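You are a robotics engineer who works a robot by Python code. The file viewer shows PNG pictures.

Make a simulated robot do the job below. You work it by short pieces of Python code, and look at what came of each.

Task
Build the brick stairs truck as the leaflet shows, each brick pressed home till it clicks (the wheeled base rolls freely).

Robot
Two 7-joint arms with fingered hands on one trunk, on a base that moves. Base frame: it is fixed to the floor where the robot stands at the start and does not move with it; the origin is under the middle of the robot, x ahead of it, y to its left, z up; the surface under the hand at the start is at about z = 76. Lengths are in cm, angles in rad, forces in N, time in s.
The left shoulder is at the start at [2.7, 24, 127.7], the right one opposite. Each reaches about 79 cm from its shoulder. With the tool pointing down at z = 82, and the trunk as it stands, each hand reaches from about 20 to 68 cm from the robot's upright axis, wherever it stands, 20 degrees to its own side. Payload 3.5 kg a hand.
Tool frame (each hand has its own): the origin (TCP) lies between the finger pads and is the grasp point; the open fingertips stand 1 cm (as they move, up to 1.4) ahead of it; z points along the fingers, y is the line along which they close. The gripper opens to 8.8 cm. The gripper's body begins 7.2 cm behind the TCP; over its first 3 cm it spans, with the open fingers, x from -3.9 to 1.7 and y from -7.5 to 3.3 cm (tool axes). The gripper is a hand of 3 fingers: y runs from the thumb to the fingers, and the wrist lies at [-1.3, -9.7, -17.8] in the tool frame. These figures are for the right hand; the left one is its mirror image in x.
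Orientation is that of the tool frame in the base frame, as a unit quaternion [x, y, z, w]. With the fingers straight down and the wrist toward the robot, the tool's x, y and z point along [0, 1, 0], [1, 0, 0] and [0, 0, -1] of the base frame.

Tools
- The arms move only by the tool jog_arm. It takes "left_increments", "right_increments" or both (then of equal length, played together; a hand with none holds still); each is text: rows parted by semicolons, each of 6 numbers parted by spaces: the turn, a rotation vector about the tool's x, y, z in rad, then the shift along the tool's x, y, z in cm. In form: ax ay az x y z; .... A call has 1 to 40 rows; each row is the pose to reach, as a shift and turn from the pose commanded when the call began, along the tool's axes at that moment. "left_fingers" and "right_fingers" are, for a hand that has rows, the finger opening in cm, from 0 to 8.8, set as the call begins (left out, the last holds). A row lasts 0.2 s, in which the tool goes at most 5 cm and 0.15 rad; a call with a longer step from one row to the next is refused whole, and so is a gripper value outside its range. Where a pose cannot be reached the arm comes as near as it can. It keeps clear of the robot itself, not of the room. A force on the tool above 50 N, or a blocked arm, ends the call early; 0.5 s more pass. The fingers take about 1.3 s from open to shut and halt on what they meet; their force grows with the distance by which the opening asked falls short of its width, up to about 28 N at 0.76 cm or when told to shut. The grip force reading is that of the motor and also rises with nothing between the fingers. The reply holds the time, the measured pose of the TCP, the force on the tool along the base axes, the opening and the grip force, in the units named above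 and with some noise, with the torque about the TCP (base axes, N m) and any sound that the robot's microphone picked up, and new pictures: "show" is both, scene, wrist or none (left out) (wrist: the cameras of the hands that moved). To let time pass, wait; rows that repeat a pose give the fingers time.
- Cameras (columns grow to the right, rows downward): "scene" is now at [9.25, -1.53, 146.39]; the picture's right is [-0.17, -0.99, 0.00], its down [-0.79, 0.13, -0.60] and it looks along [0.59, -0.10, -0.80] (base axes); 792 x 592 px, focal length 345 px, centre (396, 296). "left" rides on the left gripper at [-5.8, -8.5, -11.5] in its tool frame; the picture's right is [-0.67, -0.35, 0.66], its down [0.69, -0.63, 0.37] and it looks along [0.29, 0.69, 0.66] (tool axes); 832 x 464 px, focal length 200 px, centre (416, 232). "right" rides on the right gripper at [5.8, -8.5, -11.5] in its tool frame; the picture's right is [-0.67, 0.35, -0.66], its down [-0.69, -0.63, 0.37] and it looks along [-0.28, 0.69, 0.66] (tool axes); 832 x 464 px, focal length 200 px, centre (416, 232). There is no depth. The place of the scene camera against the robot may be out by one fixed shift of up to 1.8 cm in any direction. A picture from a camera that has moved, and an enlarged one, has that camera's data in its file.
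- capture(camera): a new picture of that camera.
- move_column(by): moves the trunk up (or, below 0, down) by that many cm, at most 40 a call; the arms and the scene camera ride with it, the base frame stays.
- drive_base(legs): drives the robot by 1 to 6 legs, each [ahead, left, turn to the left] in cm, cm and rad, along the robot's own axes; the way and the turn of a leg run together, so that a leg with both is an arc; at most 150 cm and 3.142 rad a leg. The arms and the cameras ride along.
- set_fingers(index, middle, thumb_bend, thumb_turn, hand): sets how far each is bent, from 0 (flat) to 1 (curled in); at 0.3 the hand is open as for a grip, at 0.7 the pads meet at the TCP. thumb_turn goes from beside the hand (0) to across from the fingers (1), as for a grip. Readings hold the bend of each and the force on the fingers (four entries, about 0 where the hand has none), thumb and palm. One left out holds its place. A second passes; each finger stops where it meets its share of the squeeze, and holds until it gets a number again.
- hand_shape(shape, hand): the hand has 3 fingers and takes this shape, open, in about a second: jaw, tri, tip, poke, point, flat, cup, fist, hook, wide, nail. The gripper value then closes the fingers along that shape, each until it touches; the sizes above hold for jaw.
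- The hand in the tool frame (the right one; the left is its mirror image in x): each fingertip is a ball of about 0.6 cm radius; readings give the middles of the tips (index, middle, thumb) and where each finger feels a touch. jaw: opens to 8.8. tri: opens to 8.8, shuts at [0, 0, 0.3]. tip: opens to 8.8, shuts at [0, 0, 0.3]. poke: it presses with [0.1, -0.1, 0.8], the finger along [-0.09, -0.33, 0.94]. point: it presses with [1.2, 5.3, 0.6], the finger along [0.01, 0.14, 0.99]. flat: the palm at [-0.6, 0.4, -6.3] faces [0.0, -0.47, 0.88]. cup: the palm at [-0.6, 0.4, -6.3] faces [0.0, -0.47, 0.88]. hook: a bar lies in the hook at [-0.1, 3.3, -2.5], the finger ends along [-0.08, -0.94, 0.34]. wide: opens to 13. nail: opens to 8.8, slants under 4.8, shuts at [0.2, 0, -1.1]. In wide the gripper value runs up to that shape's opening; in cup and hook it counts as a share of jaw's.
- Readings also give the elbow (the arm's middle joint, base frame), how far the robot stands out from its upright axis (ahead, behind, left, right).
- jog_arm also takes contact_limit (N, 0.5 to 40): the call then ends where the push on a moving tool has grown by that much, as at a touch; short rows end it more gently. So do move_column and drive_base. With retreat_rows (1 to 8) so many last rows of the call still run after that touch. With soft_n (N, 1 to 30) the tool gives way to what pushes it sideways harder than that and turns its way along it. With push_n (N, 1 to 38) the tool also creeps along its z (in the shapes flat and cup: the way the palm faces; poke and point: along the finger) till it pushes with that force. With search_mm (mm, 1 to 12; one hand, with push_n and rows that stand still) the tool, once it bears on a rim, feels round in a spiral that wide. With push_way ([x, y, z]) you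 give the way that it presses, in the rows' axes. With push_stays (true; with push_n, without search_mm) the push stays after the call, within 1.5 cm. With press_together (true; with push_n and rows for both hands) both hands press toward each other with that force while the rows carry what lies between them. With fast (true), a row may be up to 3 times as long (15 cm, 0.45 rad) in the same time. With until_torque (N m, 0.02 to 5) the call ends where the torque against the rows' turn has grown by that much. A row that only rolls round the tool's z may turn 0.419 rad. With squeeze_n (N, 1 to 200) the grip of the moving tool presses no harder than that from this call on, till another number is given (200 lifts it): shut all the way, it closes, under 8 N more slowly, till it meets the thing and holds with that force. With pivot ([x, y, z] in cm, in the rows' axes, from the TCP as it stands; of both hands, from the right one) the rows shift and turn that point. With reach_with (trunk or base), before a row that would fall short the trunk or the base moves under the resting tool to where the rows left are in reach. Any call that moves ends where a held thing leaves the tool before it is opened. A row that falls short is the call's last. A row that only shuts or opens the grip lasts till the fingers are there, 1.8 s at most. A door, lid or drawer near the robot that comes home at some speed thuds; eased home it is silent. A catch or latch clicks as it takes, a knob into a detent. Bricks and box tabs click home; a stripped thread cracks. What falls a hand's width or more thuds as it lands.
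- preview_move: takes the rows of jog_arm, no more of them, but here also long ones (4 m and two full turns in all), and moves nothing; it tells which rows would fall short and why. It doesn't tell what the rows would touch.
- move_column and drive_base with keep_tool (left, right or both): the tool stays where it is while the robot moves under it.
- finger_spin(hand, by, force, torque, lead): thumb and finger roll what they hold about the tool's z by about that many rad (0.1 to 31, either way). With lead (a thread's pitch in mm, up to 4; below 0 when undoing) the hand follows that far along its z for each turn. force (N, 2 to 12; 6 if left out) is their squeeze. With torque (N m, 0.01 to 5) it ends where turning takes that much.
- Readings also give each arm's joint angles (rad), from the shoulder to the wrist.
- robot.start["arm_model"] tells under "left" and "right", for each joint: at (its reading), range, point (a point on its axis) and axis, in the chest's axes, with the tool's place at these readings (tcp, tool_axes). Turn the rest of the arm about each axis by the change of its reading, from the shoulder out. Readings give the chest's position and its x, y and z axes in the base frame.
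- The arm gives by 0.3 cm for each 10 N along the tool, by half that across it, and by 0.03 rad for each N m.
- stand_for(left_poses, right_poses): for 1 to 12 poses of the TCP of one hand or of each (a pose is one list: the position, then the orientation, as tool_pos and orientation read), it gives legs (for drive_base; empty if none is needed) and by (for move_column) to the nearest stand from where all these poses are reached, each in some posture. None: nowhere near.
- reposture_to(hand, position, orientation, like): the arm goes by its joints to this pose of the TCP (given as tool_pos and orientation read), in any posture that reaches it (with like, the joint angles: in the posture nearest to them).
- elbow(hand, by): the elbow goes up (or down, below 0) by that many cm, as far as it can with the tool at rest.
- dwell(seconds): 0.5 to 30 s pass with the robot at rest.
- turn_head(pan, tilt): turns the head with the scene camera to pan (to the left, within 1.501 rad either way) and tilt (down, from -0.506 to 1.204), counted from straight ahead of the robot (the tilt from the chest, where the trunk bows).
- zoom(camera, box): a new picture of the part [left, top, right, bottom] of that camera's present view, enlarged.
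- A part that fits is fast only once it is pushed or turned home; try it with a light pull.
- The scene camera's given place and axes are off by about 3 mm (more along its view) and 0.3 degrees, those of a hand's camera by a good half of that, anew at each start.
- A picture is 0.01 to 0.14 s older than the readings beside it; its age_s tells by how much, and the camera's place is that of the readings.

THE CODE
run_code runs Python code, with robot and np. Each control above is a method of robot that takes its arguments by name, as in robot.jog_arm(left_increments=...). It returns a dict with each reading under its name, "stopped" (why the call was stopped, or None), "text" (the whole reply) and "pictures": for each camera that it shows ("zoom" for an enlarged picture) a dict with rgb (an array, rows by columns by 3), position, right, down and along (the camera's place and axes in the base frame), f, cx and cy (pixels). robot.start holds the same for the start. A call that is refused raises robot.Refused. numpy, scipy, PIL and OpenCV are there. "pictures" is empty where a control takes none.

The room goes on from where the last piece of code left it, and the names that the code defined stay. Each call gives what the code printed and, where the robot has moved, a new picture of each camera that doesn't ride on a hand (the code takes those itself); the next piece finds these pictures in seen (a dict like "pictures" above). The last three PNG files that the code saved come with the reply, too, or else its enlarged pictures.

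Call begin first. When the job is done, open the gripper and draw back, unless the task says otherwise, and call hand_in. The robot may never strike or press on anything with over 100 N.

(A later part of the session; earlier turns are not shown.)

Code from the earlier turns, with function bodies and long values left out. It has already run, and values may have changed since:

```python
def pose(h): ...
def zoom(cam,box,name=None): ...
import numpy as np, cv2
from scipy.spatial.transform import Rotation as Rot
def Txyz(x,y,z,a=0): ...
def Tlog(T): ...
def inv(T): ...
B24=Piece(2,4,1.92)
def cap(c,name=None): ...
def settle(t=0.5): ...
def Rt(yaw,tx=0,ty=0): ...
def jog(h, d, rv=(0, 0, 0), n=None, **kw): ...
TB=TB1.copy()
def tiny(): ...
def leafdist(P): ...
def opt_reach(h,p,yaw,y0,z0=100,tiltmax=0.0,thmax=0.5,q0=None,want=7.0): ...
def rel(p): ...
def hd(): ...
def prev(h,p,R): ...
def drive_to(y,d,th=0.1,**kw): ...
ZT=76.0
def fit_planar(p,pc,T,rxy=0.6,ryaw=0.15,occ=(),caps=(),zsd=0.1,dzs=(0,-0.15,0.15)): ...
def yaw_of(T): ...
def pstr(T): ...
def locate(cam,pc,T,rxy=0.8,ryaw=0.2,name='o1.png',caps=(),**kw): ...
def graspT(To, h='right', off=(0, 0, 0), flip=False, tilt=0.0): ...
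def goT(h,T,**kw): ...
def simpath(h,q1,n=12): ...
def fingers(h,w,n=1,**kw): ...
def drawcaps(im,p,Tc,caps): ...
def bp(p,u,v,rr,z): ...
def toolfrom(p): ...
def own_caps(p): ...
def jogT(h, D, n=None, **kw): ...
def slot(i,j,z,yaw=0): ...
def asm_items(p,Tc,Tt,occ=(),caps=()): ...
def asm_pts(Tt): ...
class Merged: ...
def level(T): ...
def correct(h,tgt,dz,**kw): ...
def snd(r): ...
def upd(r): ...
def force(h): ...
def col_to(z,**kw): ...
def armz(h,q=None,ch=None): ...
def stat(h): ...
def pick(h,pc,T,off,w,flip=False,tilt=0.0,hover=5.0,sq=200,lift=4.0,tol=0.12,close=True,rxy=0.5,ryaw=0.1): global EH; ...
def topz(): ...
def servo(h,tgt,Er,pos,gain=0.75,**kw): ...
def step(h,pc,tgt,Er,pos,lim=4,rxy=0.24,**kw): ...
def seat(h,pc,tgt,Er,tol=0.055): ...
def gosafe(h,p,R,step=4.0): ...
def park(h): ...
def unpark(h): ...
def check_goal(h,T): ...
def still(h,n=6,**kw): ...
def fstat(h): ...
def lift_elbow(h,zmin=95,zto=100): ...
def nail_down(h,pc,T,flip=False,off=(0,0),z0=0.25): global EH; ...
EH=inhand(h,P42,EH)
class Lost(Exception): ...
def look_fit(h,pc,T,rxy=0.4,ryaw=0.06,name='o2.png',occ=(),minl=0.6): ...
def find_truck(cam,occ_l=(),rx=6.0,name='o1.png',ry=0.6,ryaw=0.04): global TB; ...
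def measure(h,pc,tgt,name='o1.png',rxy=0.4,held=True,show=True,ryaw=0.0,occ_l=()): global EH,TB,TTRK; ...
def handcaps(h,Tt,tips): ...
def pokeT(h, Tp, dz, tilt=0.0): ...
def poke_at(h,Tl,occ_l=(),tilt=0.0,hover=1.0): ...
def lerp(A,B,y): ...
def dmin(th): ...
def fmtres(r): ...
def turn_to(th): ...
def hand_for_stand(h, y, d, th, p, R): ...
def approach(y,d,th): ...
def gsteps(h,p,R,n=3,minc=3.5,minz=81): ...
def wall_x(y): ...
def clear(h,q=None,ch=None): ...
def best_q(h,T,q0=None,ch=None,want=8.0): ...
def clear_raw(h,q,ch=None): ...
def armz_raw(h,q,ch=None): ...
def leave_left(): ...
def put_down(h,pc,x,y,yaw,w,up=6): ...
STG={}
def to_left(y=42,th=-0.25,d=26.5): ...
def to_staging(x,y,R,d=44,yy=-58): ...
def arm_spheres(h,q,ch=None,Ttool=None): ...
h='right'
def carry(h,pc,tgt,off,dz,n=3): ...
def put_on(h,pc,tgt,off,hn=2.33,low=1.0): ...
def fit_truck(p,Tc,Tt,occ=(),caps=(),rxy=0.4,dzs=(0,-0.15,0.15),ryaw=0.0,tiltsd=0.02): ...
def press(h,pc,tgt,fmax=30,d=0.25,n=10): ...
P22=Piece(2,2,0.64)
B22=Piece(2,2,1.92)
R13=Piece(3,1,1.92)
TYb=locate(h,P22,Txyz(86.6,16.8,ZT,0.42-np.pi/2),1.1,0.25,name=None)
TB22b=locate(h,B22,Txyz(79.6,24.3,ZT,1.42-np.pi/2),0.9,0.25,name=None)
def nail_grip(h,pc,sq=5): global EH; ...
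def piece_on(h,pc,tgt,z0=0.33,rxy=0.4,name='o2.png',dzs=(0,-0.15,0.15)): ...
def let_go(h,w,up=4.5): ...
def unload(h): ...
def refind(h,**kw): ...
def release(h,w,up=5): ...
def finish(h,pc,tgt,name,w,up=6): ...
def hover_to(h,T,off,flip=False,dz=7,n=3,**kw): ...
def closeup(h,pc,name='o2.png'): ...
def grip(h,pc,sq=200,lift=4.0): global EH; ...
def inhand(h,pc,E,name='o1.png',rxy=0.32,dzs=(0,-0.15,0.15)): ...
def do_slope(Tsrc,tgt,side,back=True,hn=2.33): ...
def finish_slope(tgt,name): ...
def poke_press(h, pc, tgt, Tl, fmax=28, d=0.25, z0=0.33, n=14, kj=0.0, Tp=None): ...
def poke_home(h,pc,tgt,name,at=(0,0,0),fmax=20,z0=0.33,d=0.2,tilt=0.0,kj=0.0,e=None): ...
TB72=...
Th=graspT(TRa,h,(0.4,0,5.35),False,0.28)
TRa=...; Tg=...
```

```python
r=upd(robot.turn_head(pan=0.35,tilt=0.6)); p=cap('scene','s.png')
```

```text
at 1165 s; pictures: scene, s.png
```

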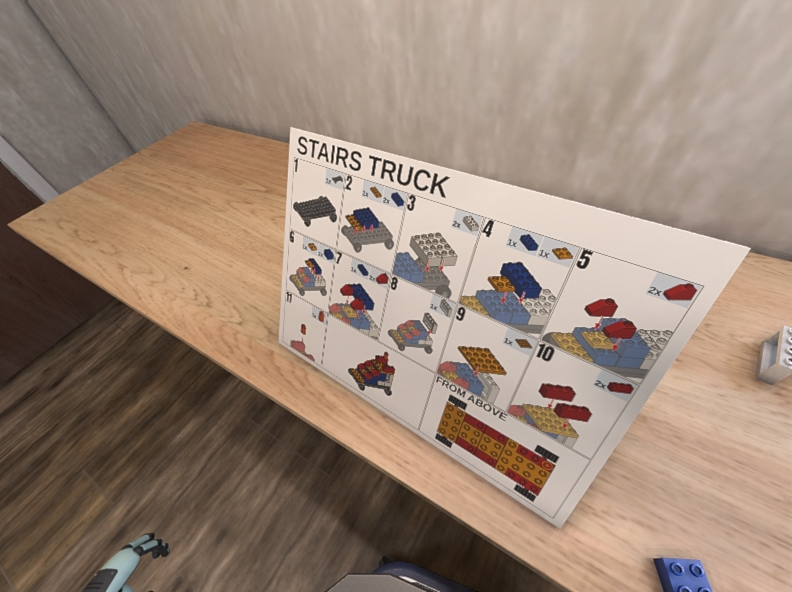

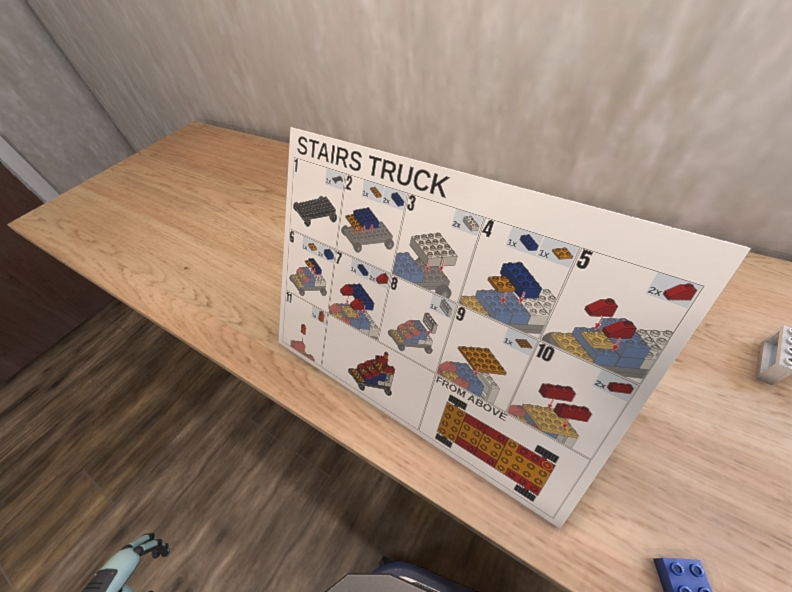

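```python
zoom('scene',[270,225,450,360],'z1.png'); zoom('scene',[420,300,640,465],'z2.png'); zoom('scene',[280,300,440,420],'z3.png'); 
```

```text
at 1165 s; pictures: z1.png, z2.png, z3.png
```

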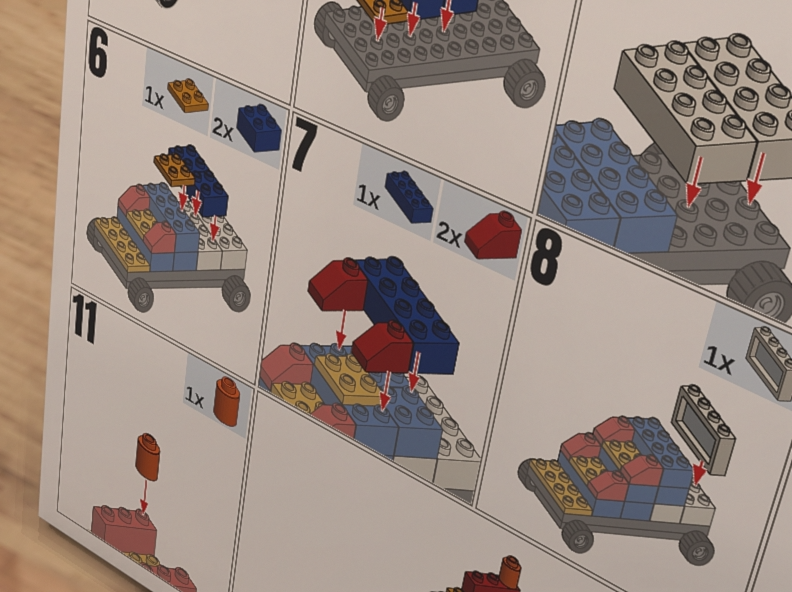

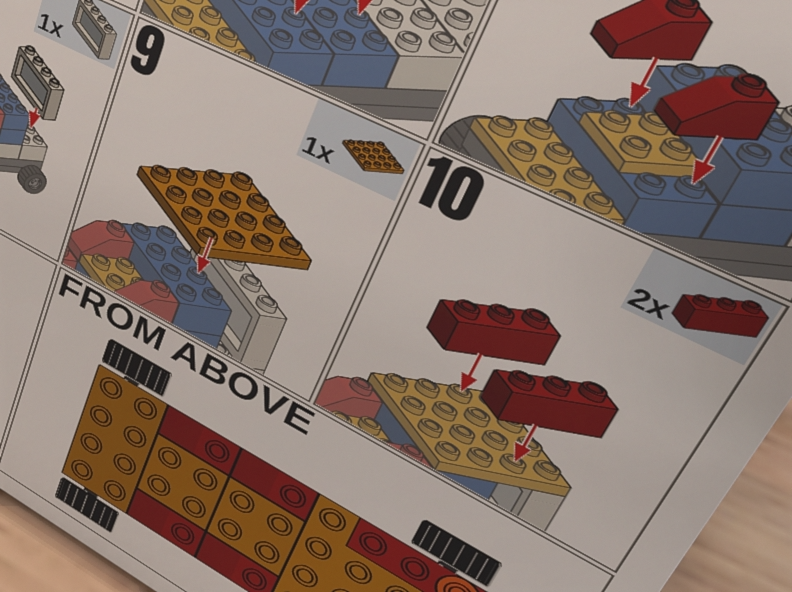

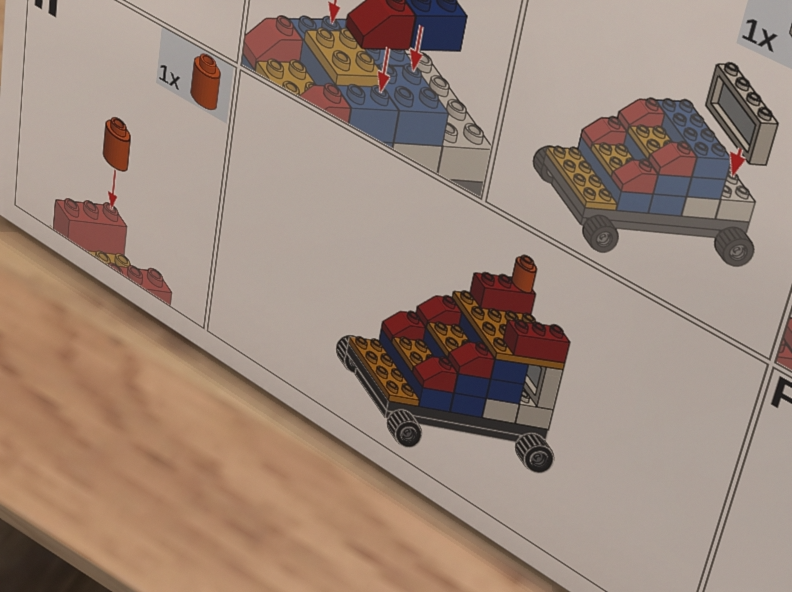

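```python
h='right'
upd(robot.turn_head(pan=-0.25,tilt=0.4))
jog(h,[0,0,3]); upd(robot.hand_shape(shape='jaw',hand=h)); fingers(h,5.2,squeeze_n=200)
print(pose(h)[1].as_matrix())
for dz in (8,0):
    Tg=graspT(TB22b,h,(-0.1,0,1.35+dz)); print(best_q(h,Tg)[1]); check_goal(h,Tg)
tiny()
```

```text
[[-0.123  0.992 -0.035]
 [ 0.968  0.127  0.216]
 [ 0.219 -0.007 -0.976]]
err 0.12 (5.9, 'fore') armz 93.7 q [ 1.83  0.53 -1.32  0.8   2.2  -1.12 -0.19] el [ 60.  -7. 104.]
goal: ik err 0.00 (5.7, 'fore') armz 93.7 [ 1.75  0.5  -1.1   0.79  2.03 -1.23 -0.13] every row is in reach
err 0.09 (6.5, 'fore') armz 85.7 q [ 1.59  0.4  -0.97  0.72  1.84 -1.16 -0.24] el [59. -6. 96.]
goal: ik err 0.00 (6.2, 'fore') armz 85.7 [ 1.65  0.43 -1.16  0.71  2.   -1.08 -0.28] every row is in reach
at 1170 s; pictures: scene, none.png
```

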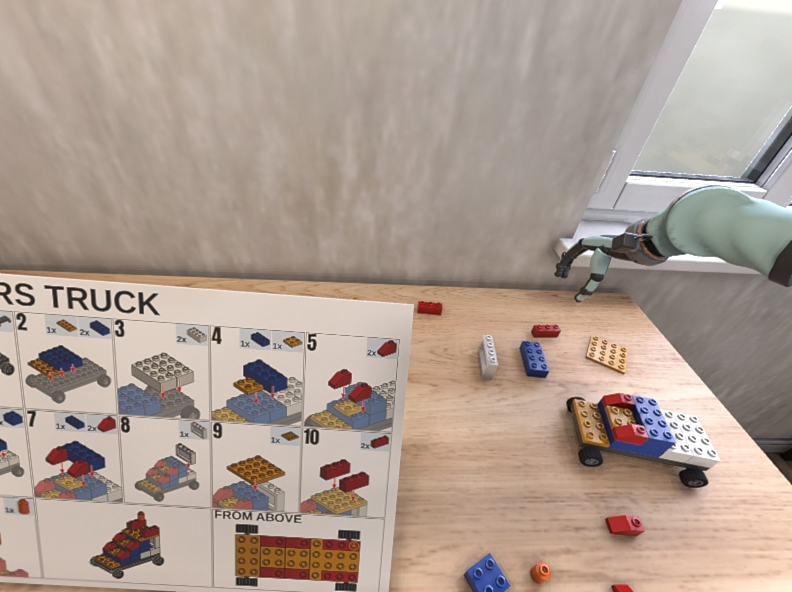

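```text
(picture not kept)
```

```python
gsteps(h,[82,-2,87.5],Rt(0.8),3); lift_elbow(h,100,104)
gsteps(h,[81,12,86.5],Rt(1.15),2); lift_elbow(h,100,104)
Tg=graspT(TB22b,h,(-0.1,0,1.35+7)); gsteps(h,Tg[:3,3],Rot.from_matrix(Tg[:3,:3]),3); settle()
cap(h,'w.png'); TB22b,E,p=look_fit(h,B22,TB22b,0.9,0.15,name='o2.png')
```

```text
right tcp [81.89, -2.11, 87.37] elbow [55.99, -30.69, 104.98] q [1.51, 1.297, -1.094, 1.569, 1.831, -1.112, 0.456] leaf (9.6, 'wall-fing') armz 96.1
right tcp [81.07, 12.19, 86.56] elbow [60.58, -20.03, 102.22] q [1.628, 0.915, -1.1, 1.286, 1.93, -1.18, 0.164] leaf (10.2, 'wall-fing') armz 95.3
right tcp [80.01, 24.45, 84.1] elbow [59.97, -7.3, 100.89] q [1.714, 0.489, -1.058, 0.808, 1.967, -1.227, -0.127] leaf (5.9, 'fore') armz 92.7
right [79.69 24.37 75.99 yaw -0.216] inl 0.97 in tool [ 0.276 -0.166  8.287]
at 1179 s; pictures: scene, w.png, o2.png
```

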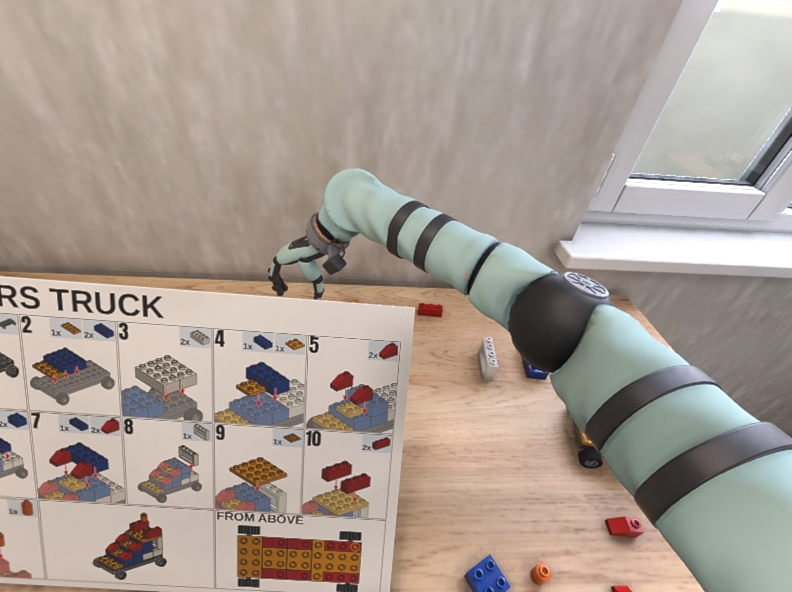

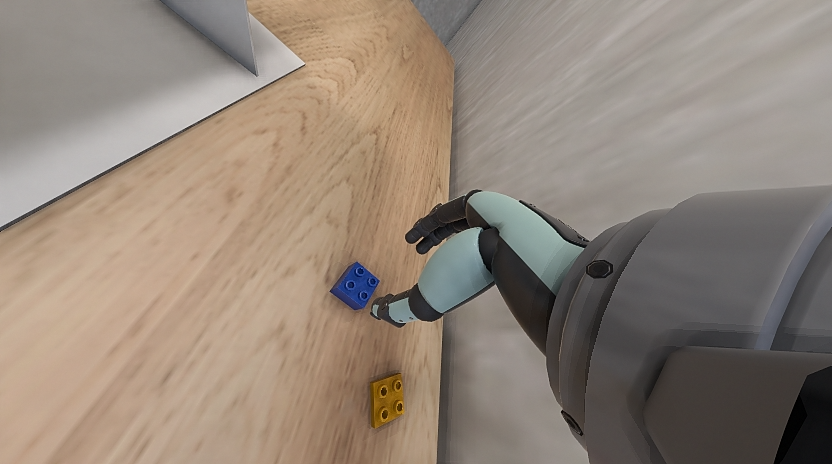

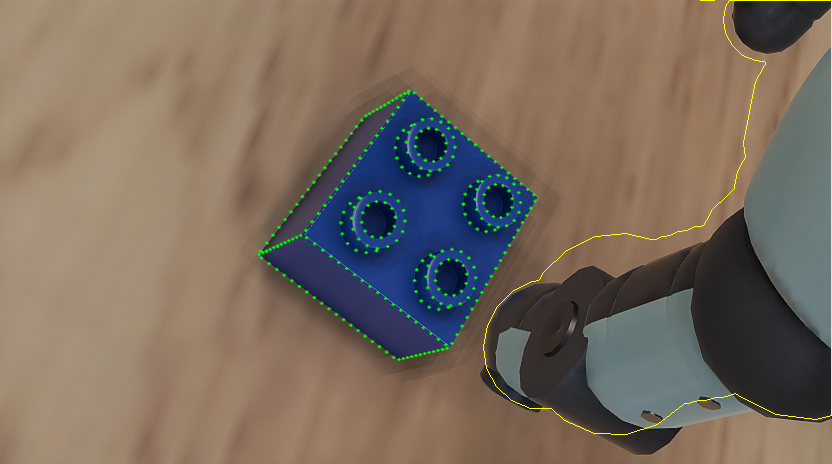

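```python
TB22b=pick(h,B22,TB22b,(-0.15,0,1.35),5.2,hover=4.5)
tgt=slot(6.5,2.5,1.92)
for dz in (4,0):
    Tg=TB@tgt@Txyz(0,0,dz)@inv(EH); print(best_q(h,Tg)[1])
```

```text
right tcp [79.53, 24.47, 82.01] elbow [59.89, -7.65, 100.01] q [1.698, 0.496, -1.105, 0.831, 1.983, -1.178, -0.145] leaf (6.2, 'fore') armz 90.6
right [79.63 24.33 75.97 yaw -0.217] inl 0.98 in tool [-0.253 -0.084  6.017]
right [79.49 24.40 75.87 yaw -0.218] inl 0.95 in tool [-0.135 -0.106  3.516]
right [79.69 24.35 75.81 yaw -0.219] inl 0.97 in tool [-0.006  0.04   1.376]
right [79.61 24.45 75.87 yaw -0.218] inl 0.97 in tool [-0.212 -0.013  1.473]
right [79.70 24.56 75.88 yaw -0.219] inl 0.97 in tool [-0.224  0.081  1.358]
right tcp [79.51, 24.26, 77.07] elbow [59.38, -7.18, 97.36] q [1.623, 0.452, -1.1, 0.785, 1.929, -1.1, -0.215] leaf (6.8, 'fore') armz 85.7
F [-0.16, 0.18, 0.36]
grip 2.04 [18.1, 10.0, 0.1, 0.1, 28.2, 0.0] [[0.47, 1.74, 0.27], [-0.97, 1.61, 0.23], [0.24, -2.17, 0.23]] [-0.18, -0.2, -0.3]
[21.4, 8.2, 0.0, 0.1, 29.6, 0.1]
in hand [-0.005 -0.001  0.159] [ 0.14  -0.266  1.26 ] inl 0.96
err 0.00 (27.5, 'upper') armz 86.7 q [-0.04  1.03  0.81  2.24  1.7  -1.97  1.09] el [ 33. -43.  88.]
err 0.01 (25.6, 'upper') armz 90.7 q [ 1.45  2.3  -1.65  2.29  1.25 -0.62  1.14] el [ 32. -42. 115.]
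at 1189 s; pictures: scene, o2.png, o1.png
```

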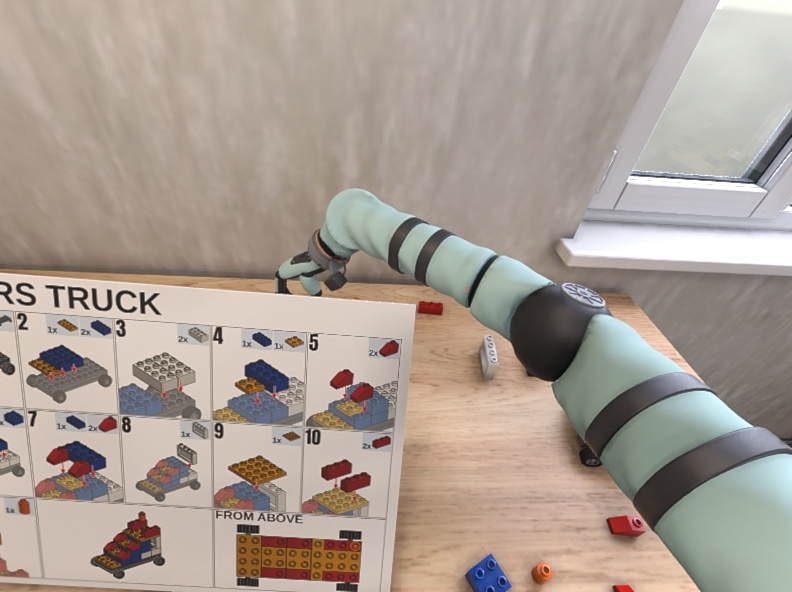

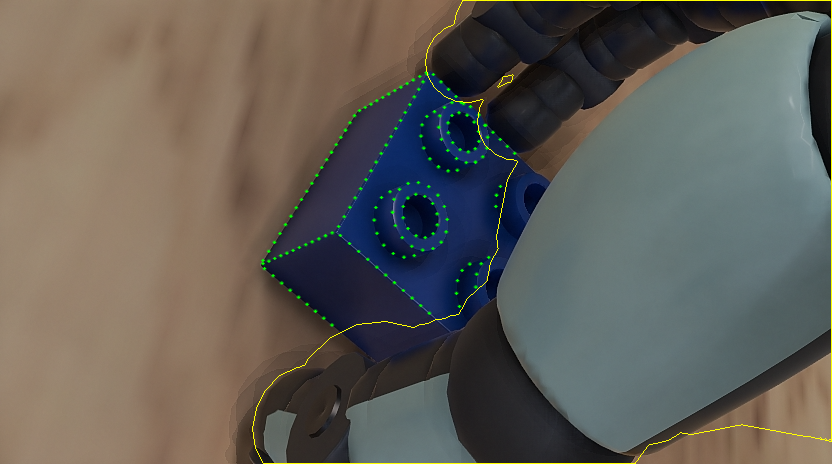

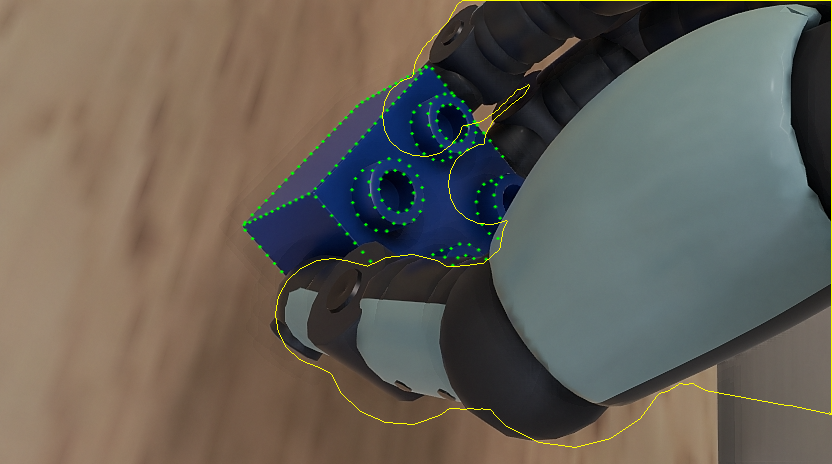

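```python
jog(h,[0,0,4]); lift_elbow(h,100,104)
gsteps(h,[81,12,86.5],Rt(1.15),2); lift_elbow(h,100,104)
gsteps(h,[79,-2,87],Rt(0.7),2); lift_elbow(h,102,106)
gsteps(h,[67,-9,86],Rt(0.1),3); lift_elbow(h,104,108)
Tg=Txyz(66.5,-9.5,ZT,-1.6)@inv(EH); check_goal(h,Tg); tiny()
```

```text
right tcp [81.16, 12.0, 86.51] elbow [61.01, -20.08, 102.29] q [1.63, 0.918, -1.094, 1.278, 1.95, -1.194, 0.147] leaf (10.1, 'wall-fing') armz 95.1
right tcp [79.04, -1.93, 87.3] elbow [55.31, -32.62, 106.11] q [1.555, 1.388, -1.166, 1.758, 1.717, -1.084, 0.707] leaf (12.2, 'wall-fing') armz 95.8
right tcp [67.34, -8.89, 86.06] elbow [48.93, -38.05, 109.11] q [1.524, 1.689, -1.216, 2.384, 1.445, -1.457, 1.862] leaf (8.7, 'cam') armz 94.7
goal: ik err 0.00 (11.0, 'cam') armz 85.7 [ 1.3   1.6  -1.31  2.35  1.08 -1.31  1.93] every row is in reach
at 1197 s; pictures: scene, none.png
```

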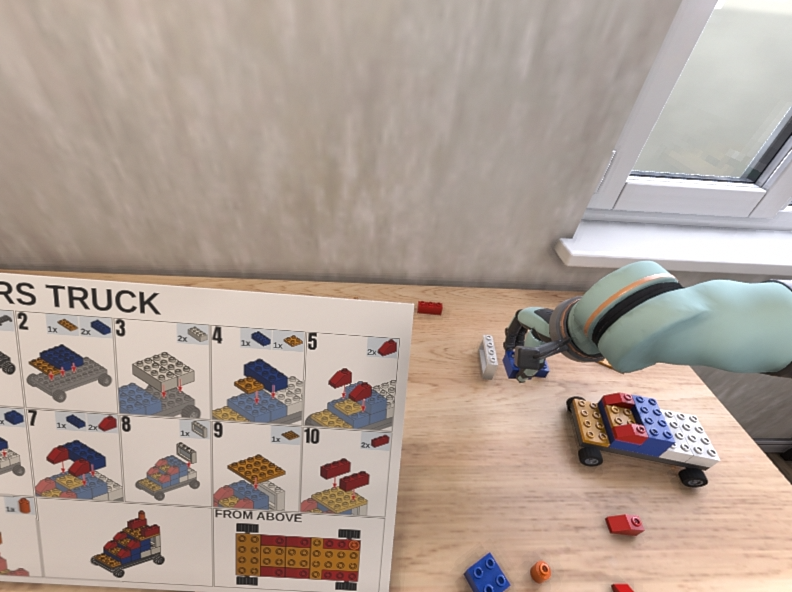

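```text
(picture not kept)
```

```python
TB22b=put_down(h,B22,66,-9.5,-1.6,4.6,up=8); lift_elbow(h,104,108)
for dz in (7,0):
    Tg=graspT(TYb,h,(0,0,0.25+dz)); print(best_q(h,Tg)[1])
    Tg=graspT(TYb@Txyz(0,0,0,np.pi/2),h,(0,0,0.25+dz)); print('alt',best_q(h,Tg)[1])
```

```text
right tcp [66.18, -9.49, 78.0] elbow [49.88, -38.26, 105.7] q [1.314, 1.625, -1.292, 2.388, 1.115, -1.333, 1.927] leaf (10.4, 'cam') armz 86.7
down True [0.17 0.26 0.46] [65.855 -9.619 75.873]
right [65.89 -9.69 76.13 yaw -1.480] inl 0.34 in tool [-0.044 -0.05   8.908]
Traceback (most recent call last):
  File "code132", line 1, in <module>
    TB22b=put_down(h,B22,66,-9.5,-1.6,4.6,up=8); lift_elbow(h,104,108)
  File "code88", line 12, in put_down
    return look_fit(h,pc,T,0.5,0.15)[0]
           ~~~~~~~~^^^^^^^^^^^^^^^^^
  File "code74", line 8, in look_fit
    if info['inl']<minl: raise Lost('piece fit poor')
                         ^^^^^^^^^^^^^^^^^^^^^^^^^^^^
Lost: piece fit poor
at 1205 s; pictures: scene, o2.png
```

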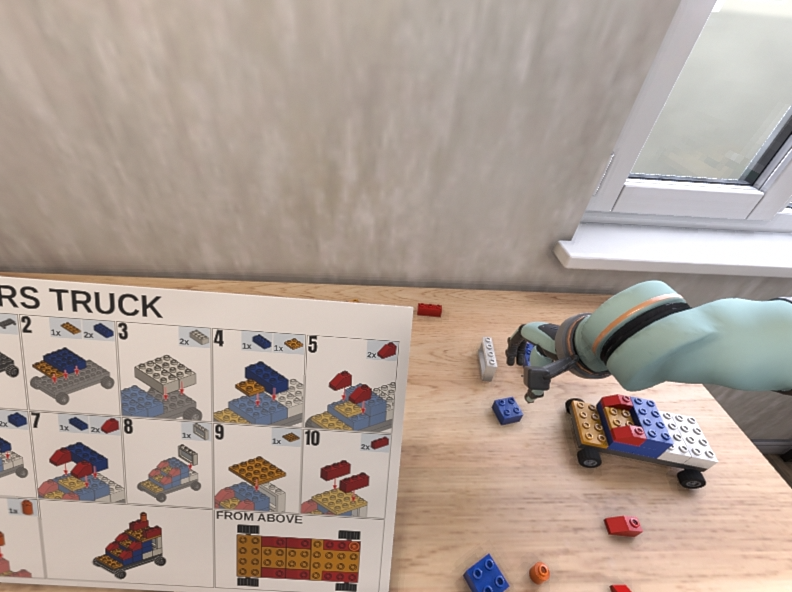

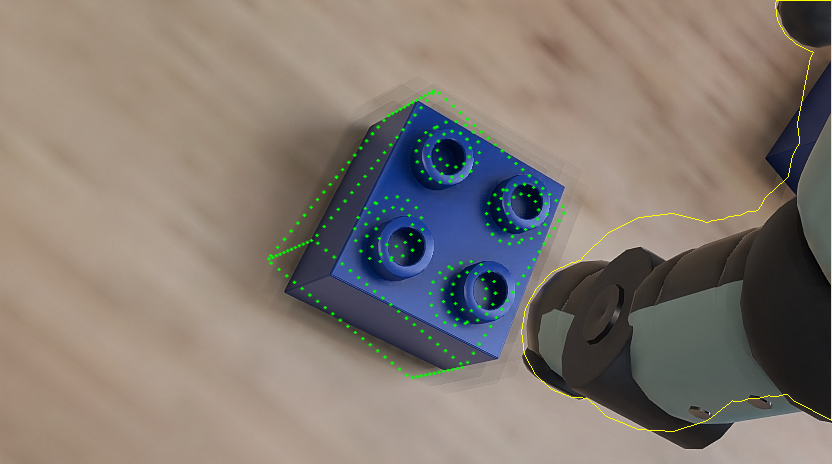

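```python
TB22b=look_fit(h,B22,Txyz(65.9,-9.7,ZT,-1.35),0.7,0.3)[0]; lift_elbow(h,104,108)
q0=[1.7,0.5,-1.1,0.83,1.98,-1.18,-0.15]
for dz in (7,0):
    Tg=graspT(TYb,h,(0,0,0.25+dz)); print(best_q(h,Tg,q0)[1])
    Tg=graspT(TYb@Txyz(0,0,0,np.pi/2),h,(0,0,0.25+dz)); print('alt',best_q(h,Tg,q0)[1])
```

```text
right [66.06 -9.90 75.87 yaw -1.261] inl 0.94 in tool [-0.268  0.094  9.163]
err 0.24 (2.1, 'wall-fing') armz 91.5 q [ 1.74  0.63 -1.28  0.95  1.47 -1.18  1.03] el [ 61. -11. 102.]
alt err 5.70 (4.1, 'wall-fore') armz 91.8 q [ 1.79  0.41 -1.15  0.19  2.59 -1.7  -1.05] el [ 59.  -4. 102.]
err 0.25 (2.1, 'wall-fing') armz 84.5 q [ 1.62  0.55 -1.27  0.88  1.34 -1.05  1.  ] el [ 60. -10.  98.]
alt err 6.25 (4.7, 'wall-fore') armz 85.4 q [ 1.69  0.37 -1.16  0.19  2.55 -1.57 -1.16] el [59. -4. 99.]
at 1205 s; pictures: o2.png
```

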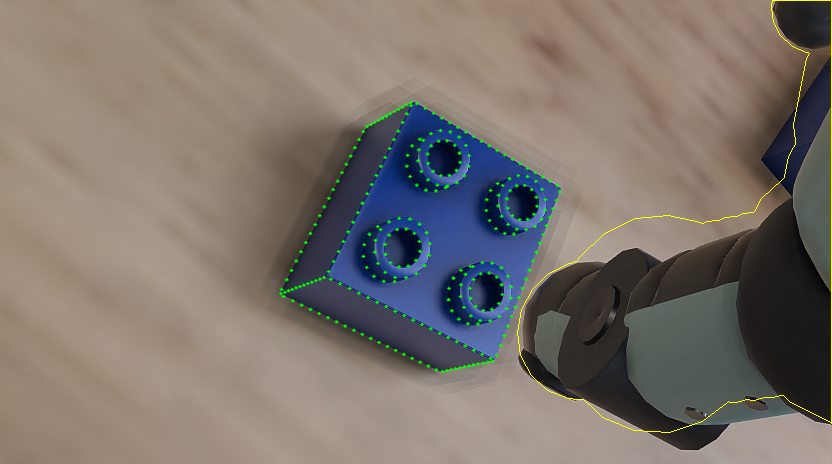

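```python
upd(robot.hand_shape(shape='nail',hand=h)); fingers(h,4.3,squeeze_n=5)
gsteps(h,[79,-2,87.5],Rt(0.4),3); lift_elbow(h,102,106)
gsteps(h,[84,10,85],Rt(0.41),2); lift_elbow(h,99,103)
Tg=graspT(TYb,h,(0,0,0.25+6)); gsteps(h,Tg[:3,3],Rot.from_matrix(Tg[:3,:3]),2,minc=1.5); settle()
cap(h,'w.png'); TYb,E,p=look_fit(h,P22,TYb,0.9,0.15,name='o2.png')
```

```text
right tcp [78.9, -1.73, 87.59] elbow [55.79, -31.15, 106.57] q [1.58, 1.347, -1.192, 1.819, 1.541, -1.255, 1.216] leaf (11.0, 'cam') armz 96.2
right tcp [84.0, 10.02, 85.34] elbow [60.34, -19.55, 103.61] q [1.662, 0.915, -1.22, 1.381, 1.466, -1.279, 1.178] leaf (5.9, 'wall-fing') armz 93.9
right tcp [87.0, 16.84, 82.2] elbow [60.5, -10.71, 101.34] q [1.695, 0.607, -1.22, 0.944, 1.428, -1.196, 1.025] leaf (2.0, 'wall-fing') armz 90.9
right [86.78 16.68 75.89 yaw -1.155] inl 0.97 in tool [-0.072 -0.281  6.161]
at 1215 s; pictures: scene, w.png, o2.png
```

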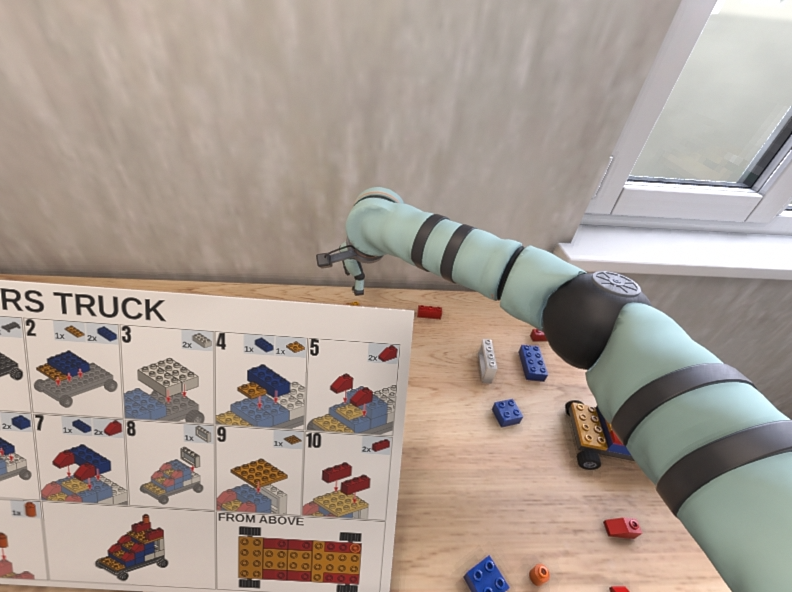

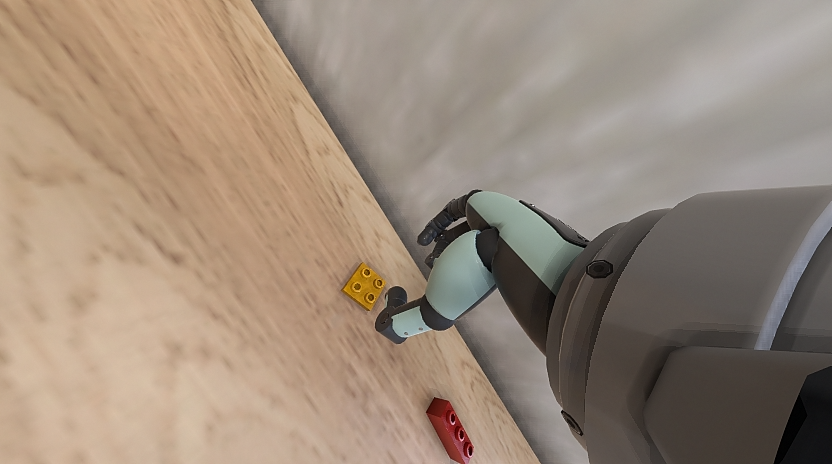

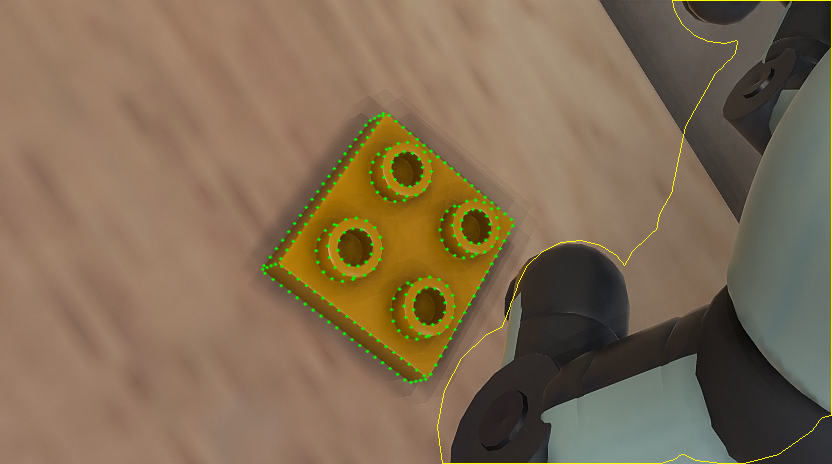

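```python
TYb=nail_down(h,P22,TYb); nail_grip(h,P22)
```

```text
right [86.78 16.66 75.91 yaw -1.155] inl 0.97 in tool [-0.064 -0.275  6.164]
right [86.85 16.47 75.89 yaw -1.155] inl 0.97 in tool [-0.019  0.091  2.104]
right [86.79 16.68 75.82 yaw -1.157] inl 0.97 in tool [-0.013  0.101  0.273]
right tcp [86.84, 16.48, 76.12] elbow [60.43, -11.12, 98.25] q [1.623, 0.59, -1.279, 0.946, 1.335, -1.059, 1.037] leaf (2.5, 'wall-fing') armz 84.7
[86.73, 16.59, 75.57] w 4.32 F [0.39, -0.21, 2.72] ff [1.9, 0.1, 0.0, 0.0, 1.2, 0.0] tips [[-0.06, 2.71, -1.06], [-0.63, -0.3, -3.93], [-0.02, -2.77, -1.13]] touch [[0.31, 2.44, -0.37], None, [-0.19, -2.46, -0.42]]
right [86.96 16.56 75.91 yaw -1.155] inl 0.98 in tool [-0.046  0.164 -0.227]
[-0.046  0.164 -0.227  0.006 -0.002  0.002]
[86.69, 16.64, 75.59] w 4.33 F [-0.21, 0.52, 3.11] ff [0.6, 0.1, 0.0, 0.1, 2.8, 0.1] tips [[-0.06, 2.78, -0.98], [-0.63, -0.3, -3.93], [0.01, -2.77, -1.05]] touch [[0.24, 2.61, -0.39], None, [-0.31, -2.41, -0.37]]
[86.71, 16.56, 75.55] w 2.65 F [-0.8, -0.92, 3.13] ff [7.5, 0.0, 0.0, 0.0, 6.8, 0.0] tips [[0.21, 1.75, -0.94], [-0.73, -0.28, -4.76], [0.03, -2.19, -1.17]] touch [[0.2, 1.5, -0.91], None, [0.0, -1.74, -0.81]]
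[86.86, 16.75, 77.79] w 2.57 F [-0.04, -0.2, 0.22] ff [4.7, 0.0, 0.0, 0.1, 4.7, 0.1] tips [[0.21, 1.75, -0.94], [-0.73, -0.28, -4.76], [0.02, -2.16, -1.06]] touch [[-0.09, 1.38, -0.81], None, [-0.19, -1.72, -0.51]]
in hand [-0.103 -0.082 -0.033] [-0.016 -0.062 -0.145] inl 0.95
at 1226 s; pictures: scene, o2.png, o1.png
```

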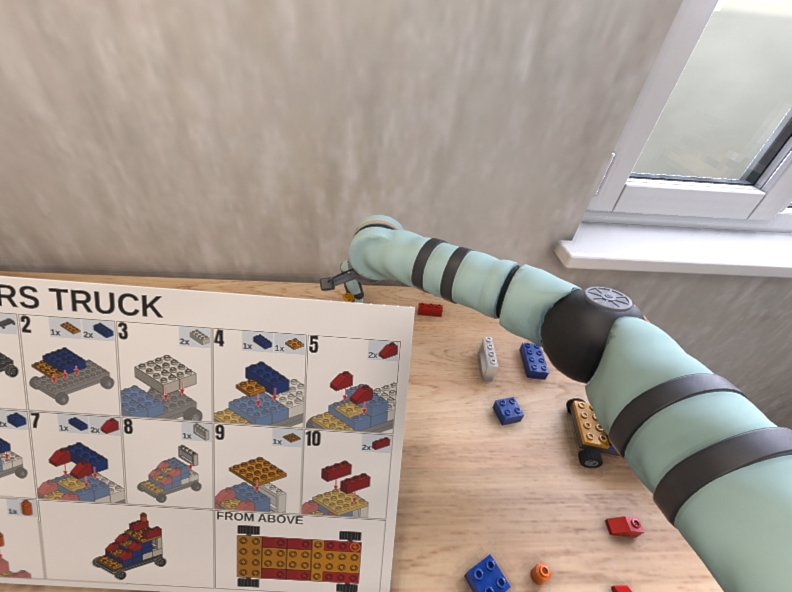

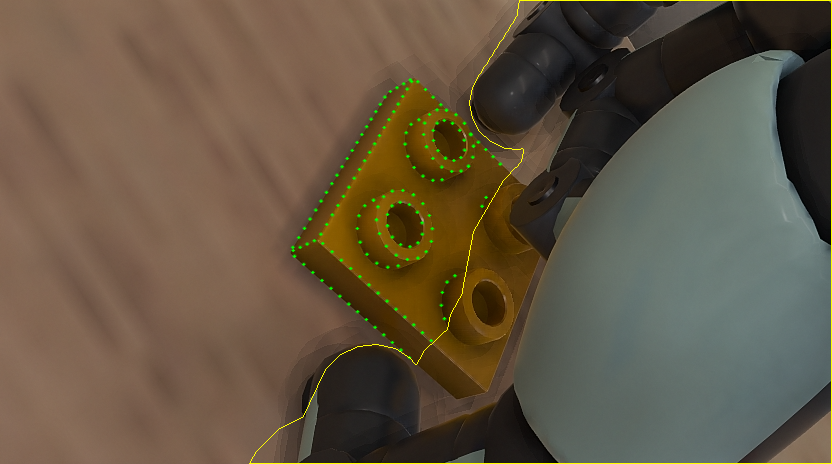

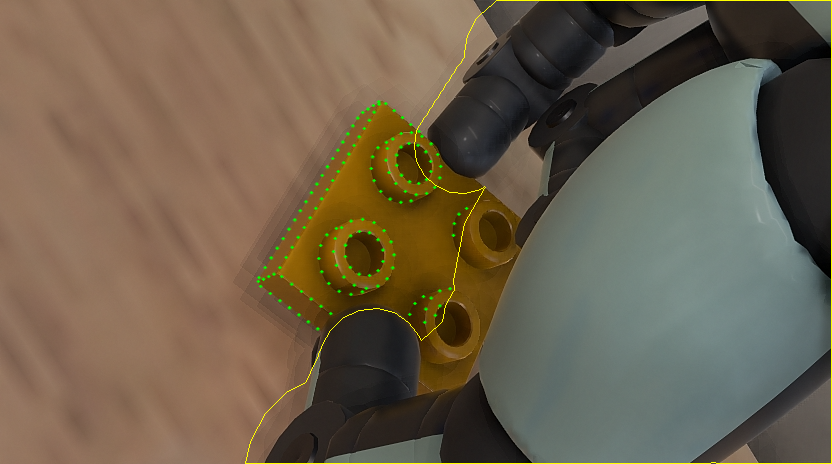

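```python
jog(h,[-1.5,-0.5,4]); lift_elbow(h,99,103)
gsteps(h,[83,8,86],Rt(0.41),2,minc=1.5); lift_elbow(h,100,104)
gsteps(h,[78,-4,87],Rt(0.35),2); lift_elbow(h,102,106)
EH=inhand(h,P22,EH)
col_to(111.5); drive_to(-12,33,0.1); stat(h); stat('left'); EH=inhand(h,P22,EH)
```

```text
right tcp [82.96, 7.92, 86.12] elbow [59.94, -21.97, 104.41] q [1.676, 1.004, -1.227, 1.492, 1.494, -1.309, 1.223] leaf (7.1, 'wall-fing') armz 94.8
right tcp [78.13, -3.9, 87.01] elbow [54.54, -33.31, 106.61] q [1.552, 1.417, -1.18, 1.888, 1.524, -1.271, 1.286] leaf (11.6, 'cam') armz 95.6
in hand [-0.106 -0.167 -0.04 ] [-0.049 -0.072 -0.132] inl 0.97
chest [14.21, 4.62, 112.65] None L [6.82, 49.96, 63.06] R [77.98, -4.02, 95.27] [65.8, 27.2, 49.3, 53.0] (31.9, 'fing') (11.5, 'cam')
at [8.07, -12.52, 0.096] edge 32.6 None
right tcp [70.77, -33.29, 95.4] elbow [40.2, -55.62, 112.49] q [1.279, 1.216, -0.986, 1.703, 1.478, -1.344, 1.182] leaf (22.9, 'wall-fing') armz 104.1
left tcp [11.85, 33.86, 63.04] elbow [-15.71, 23.0, 101.66] q [-0.974, 0.585, 0.087, 1.946, 0.213, -0.276, 0.759] leaf (26.7, 'fing') armz 200.0
in hand [-0.097 -0.188 -0.041] [-0.049 -0.099 -0.156] inl 0.91
at 1234 s; pictures: scene, o1.png
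```

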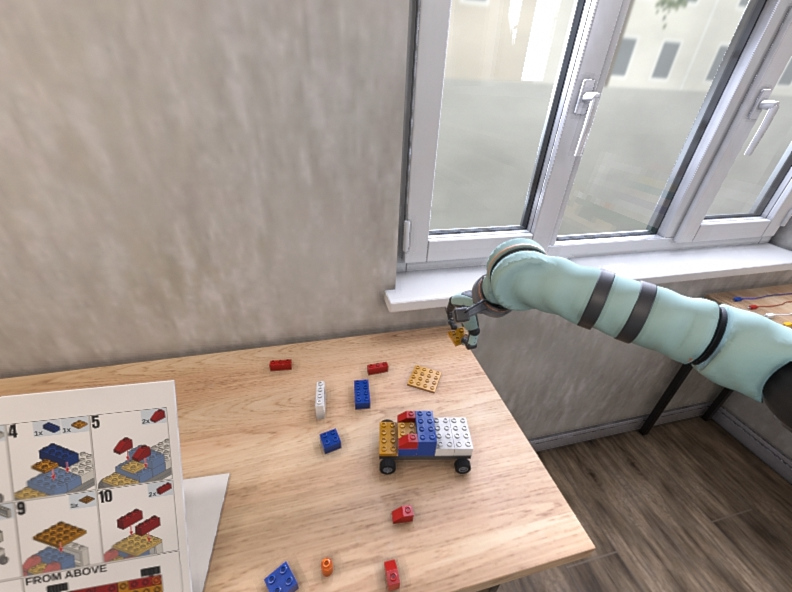

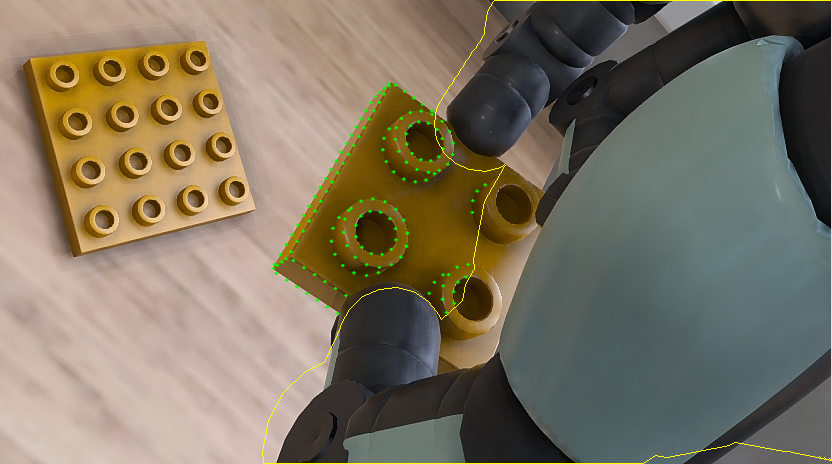

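```python
upd(robot.turn_head(pan=-0.25,tilt=0.6))
tgt=slot(4.5,1.5,3.84)
Er=carry(h,P22,tgt,(0,0),2.5)
Er,F=step(h,P22,tgt,Er,(0,0,1.3),lim=2)
Er,F=step(h,P22,tgt,Er,(0,0,0.75),lim=2); closeup(h,P22)
```

```text
right tcp [63.31, -26.6, 85.45] elbow [40.31, -54.4, 107.02] q [1.114, 1.11, -1.072, 1.946, 1.23, -1.435, 1.908] leaf (26.1, 'cam') armz 94.2
err [ 0.144  0.266  2.6   -0.018 -0.033  0.022] inl 0.92/0.80 truck [62.86 -26.64 78.50 yaw -1.690] hand [-0.118 -0.026 -0.074]
F [ 0.14 -0.16  0.23] err [ 0.092  0.001  1.436 -0.019 -0.044 -0.042] inl 0.94/0.81 truck [63.00 -26.59 78.54 yaw -1.690] hand [-0.063 -0.069 -0.076]
F [-0.02 -0.19 -0.13] err [ 0.137 -0.088  0.662 -0.053 -0.091 -0.003] inl 0.95/0.81 truck [62.74 -26.56 78.49 yaw -1.691] hand [-0.122 -0.082  0.01 ]
at 1241 s; pictures: scene, o1.png, o2.png
```

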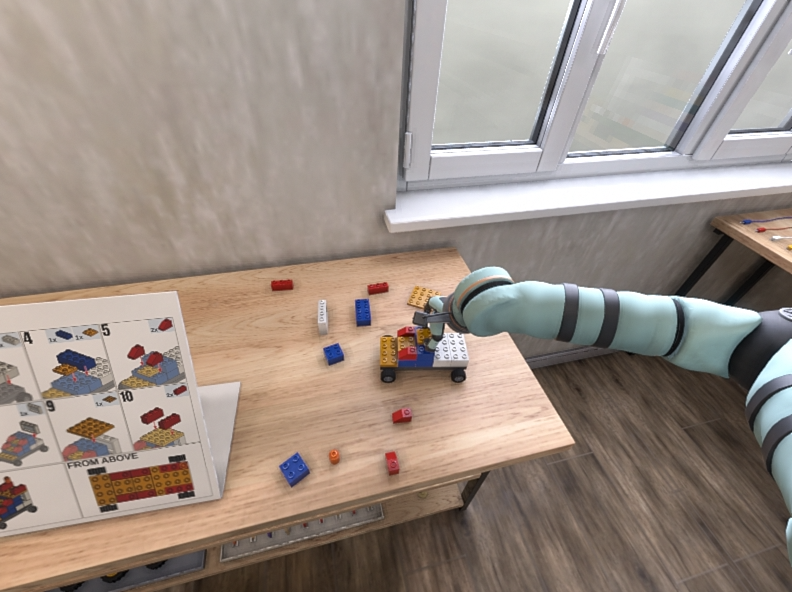

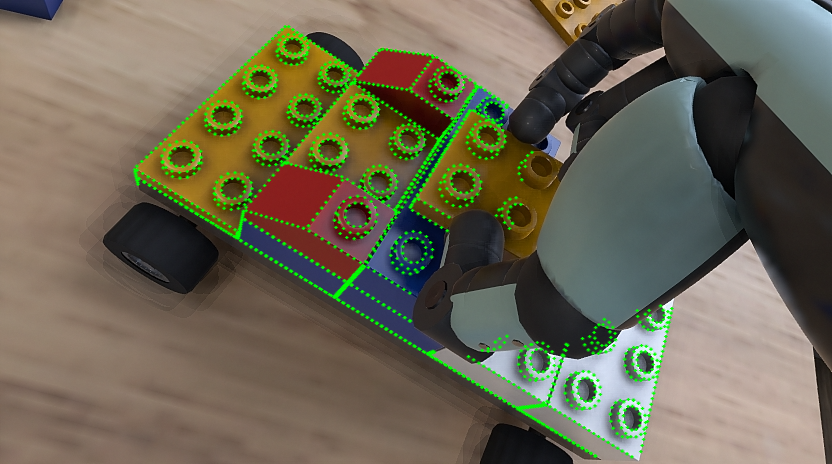

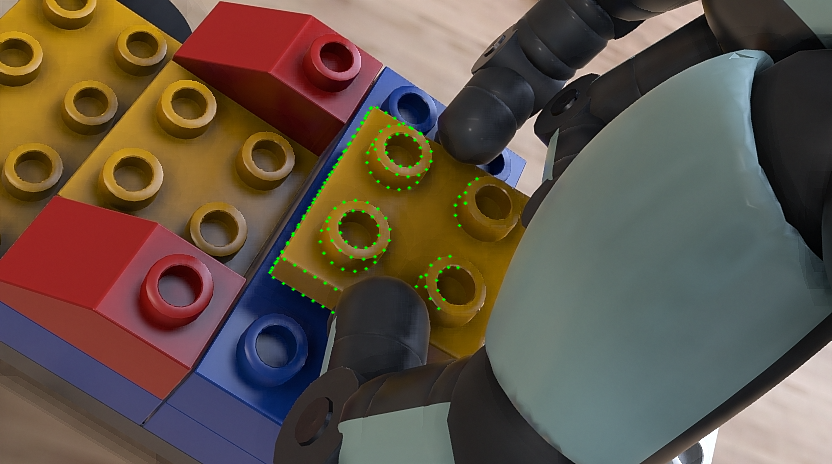

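```python
Er,F=step(h,P22,tgt,Er,(0,0,0.52),lim=2)
e=Tlog(Er)
if np.abs(e[:2]).max()>0.07 and F[2]<1: Er,F=step(h,P22,tgt,Er,(0,0,0.5),lim=2)
if F[2]<1: Er,F=step(h,P22,tgt,Er,(0,0,0.28),lim=2)
fstat(h); closeup(h,P22)
```

```text
F [-0.07 -0.75  0.27] err [-0.008 -0.149  0.481  0.003 -0.073 -0.007] inl 0.98/0.81 truck [62.89 -26.61 78.53 yaw -1.690] hand [-0.179 -0.064  0.025]
F [ 0.15  0.06 -0.35] err [-0.05   0.005  0.417  0.018  0.004  0.013] inl 0.94/0.82 truck [62.89 -26.96 78.58 yaw -1.689] hand [-0.304 -0.096  0.045]
F [0.32 0.07 1.98] err [-0.009  0.012  0.312 -0.003  0.015 -0.   ] inl 0.97/0.83 truck [62.82 -26.78 78.48 yaw -1.689] hand [-0.222 -0.071  0.05 ]
[62.99, -26.54, 83.35] w 2.49 F [0.24, 0.0, 1.53] ff [5.0, 0.1, 0.0, 0.1, 4.8, 0.0] tips [[0.26, 1.79, -1.04], [-0.73, -0.28, -4.76], [0.12, -2.11, -1.1]] touch [[-0.08, 1.45, -0.61], None, [-0.17, -1.7, -0.47]]
at 1246 s; pictures: scene, o1.png, o2.png
```

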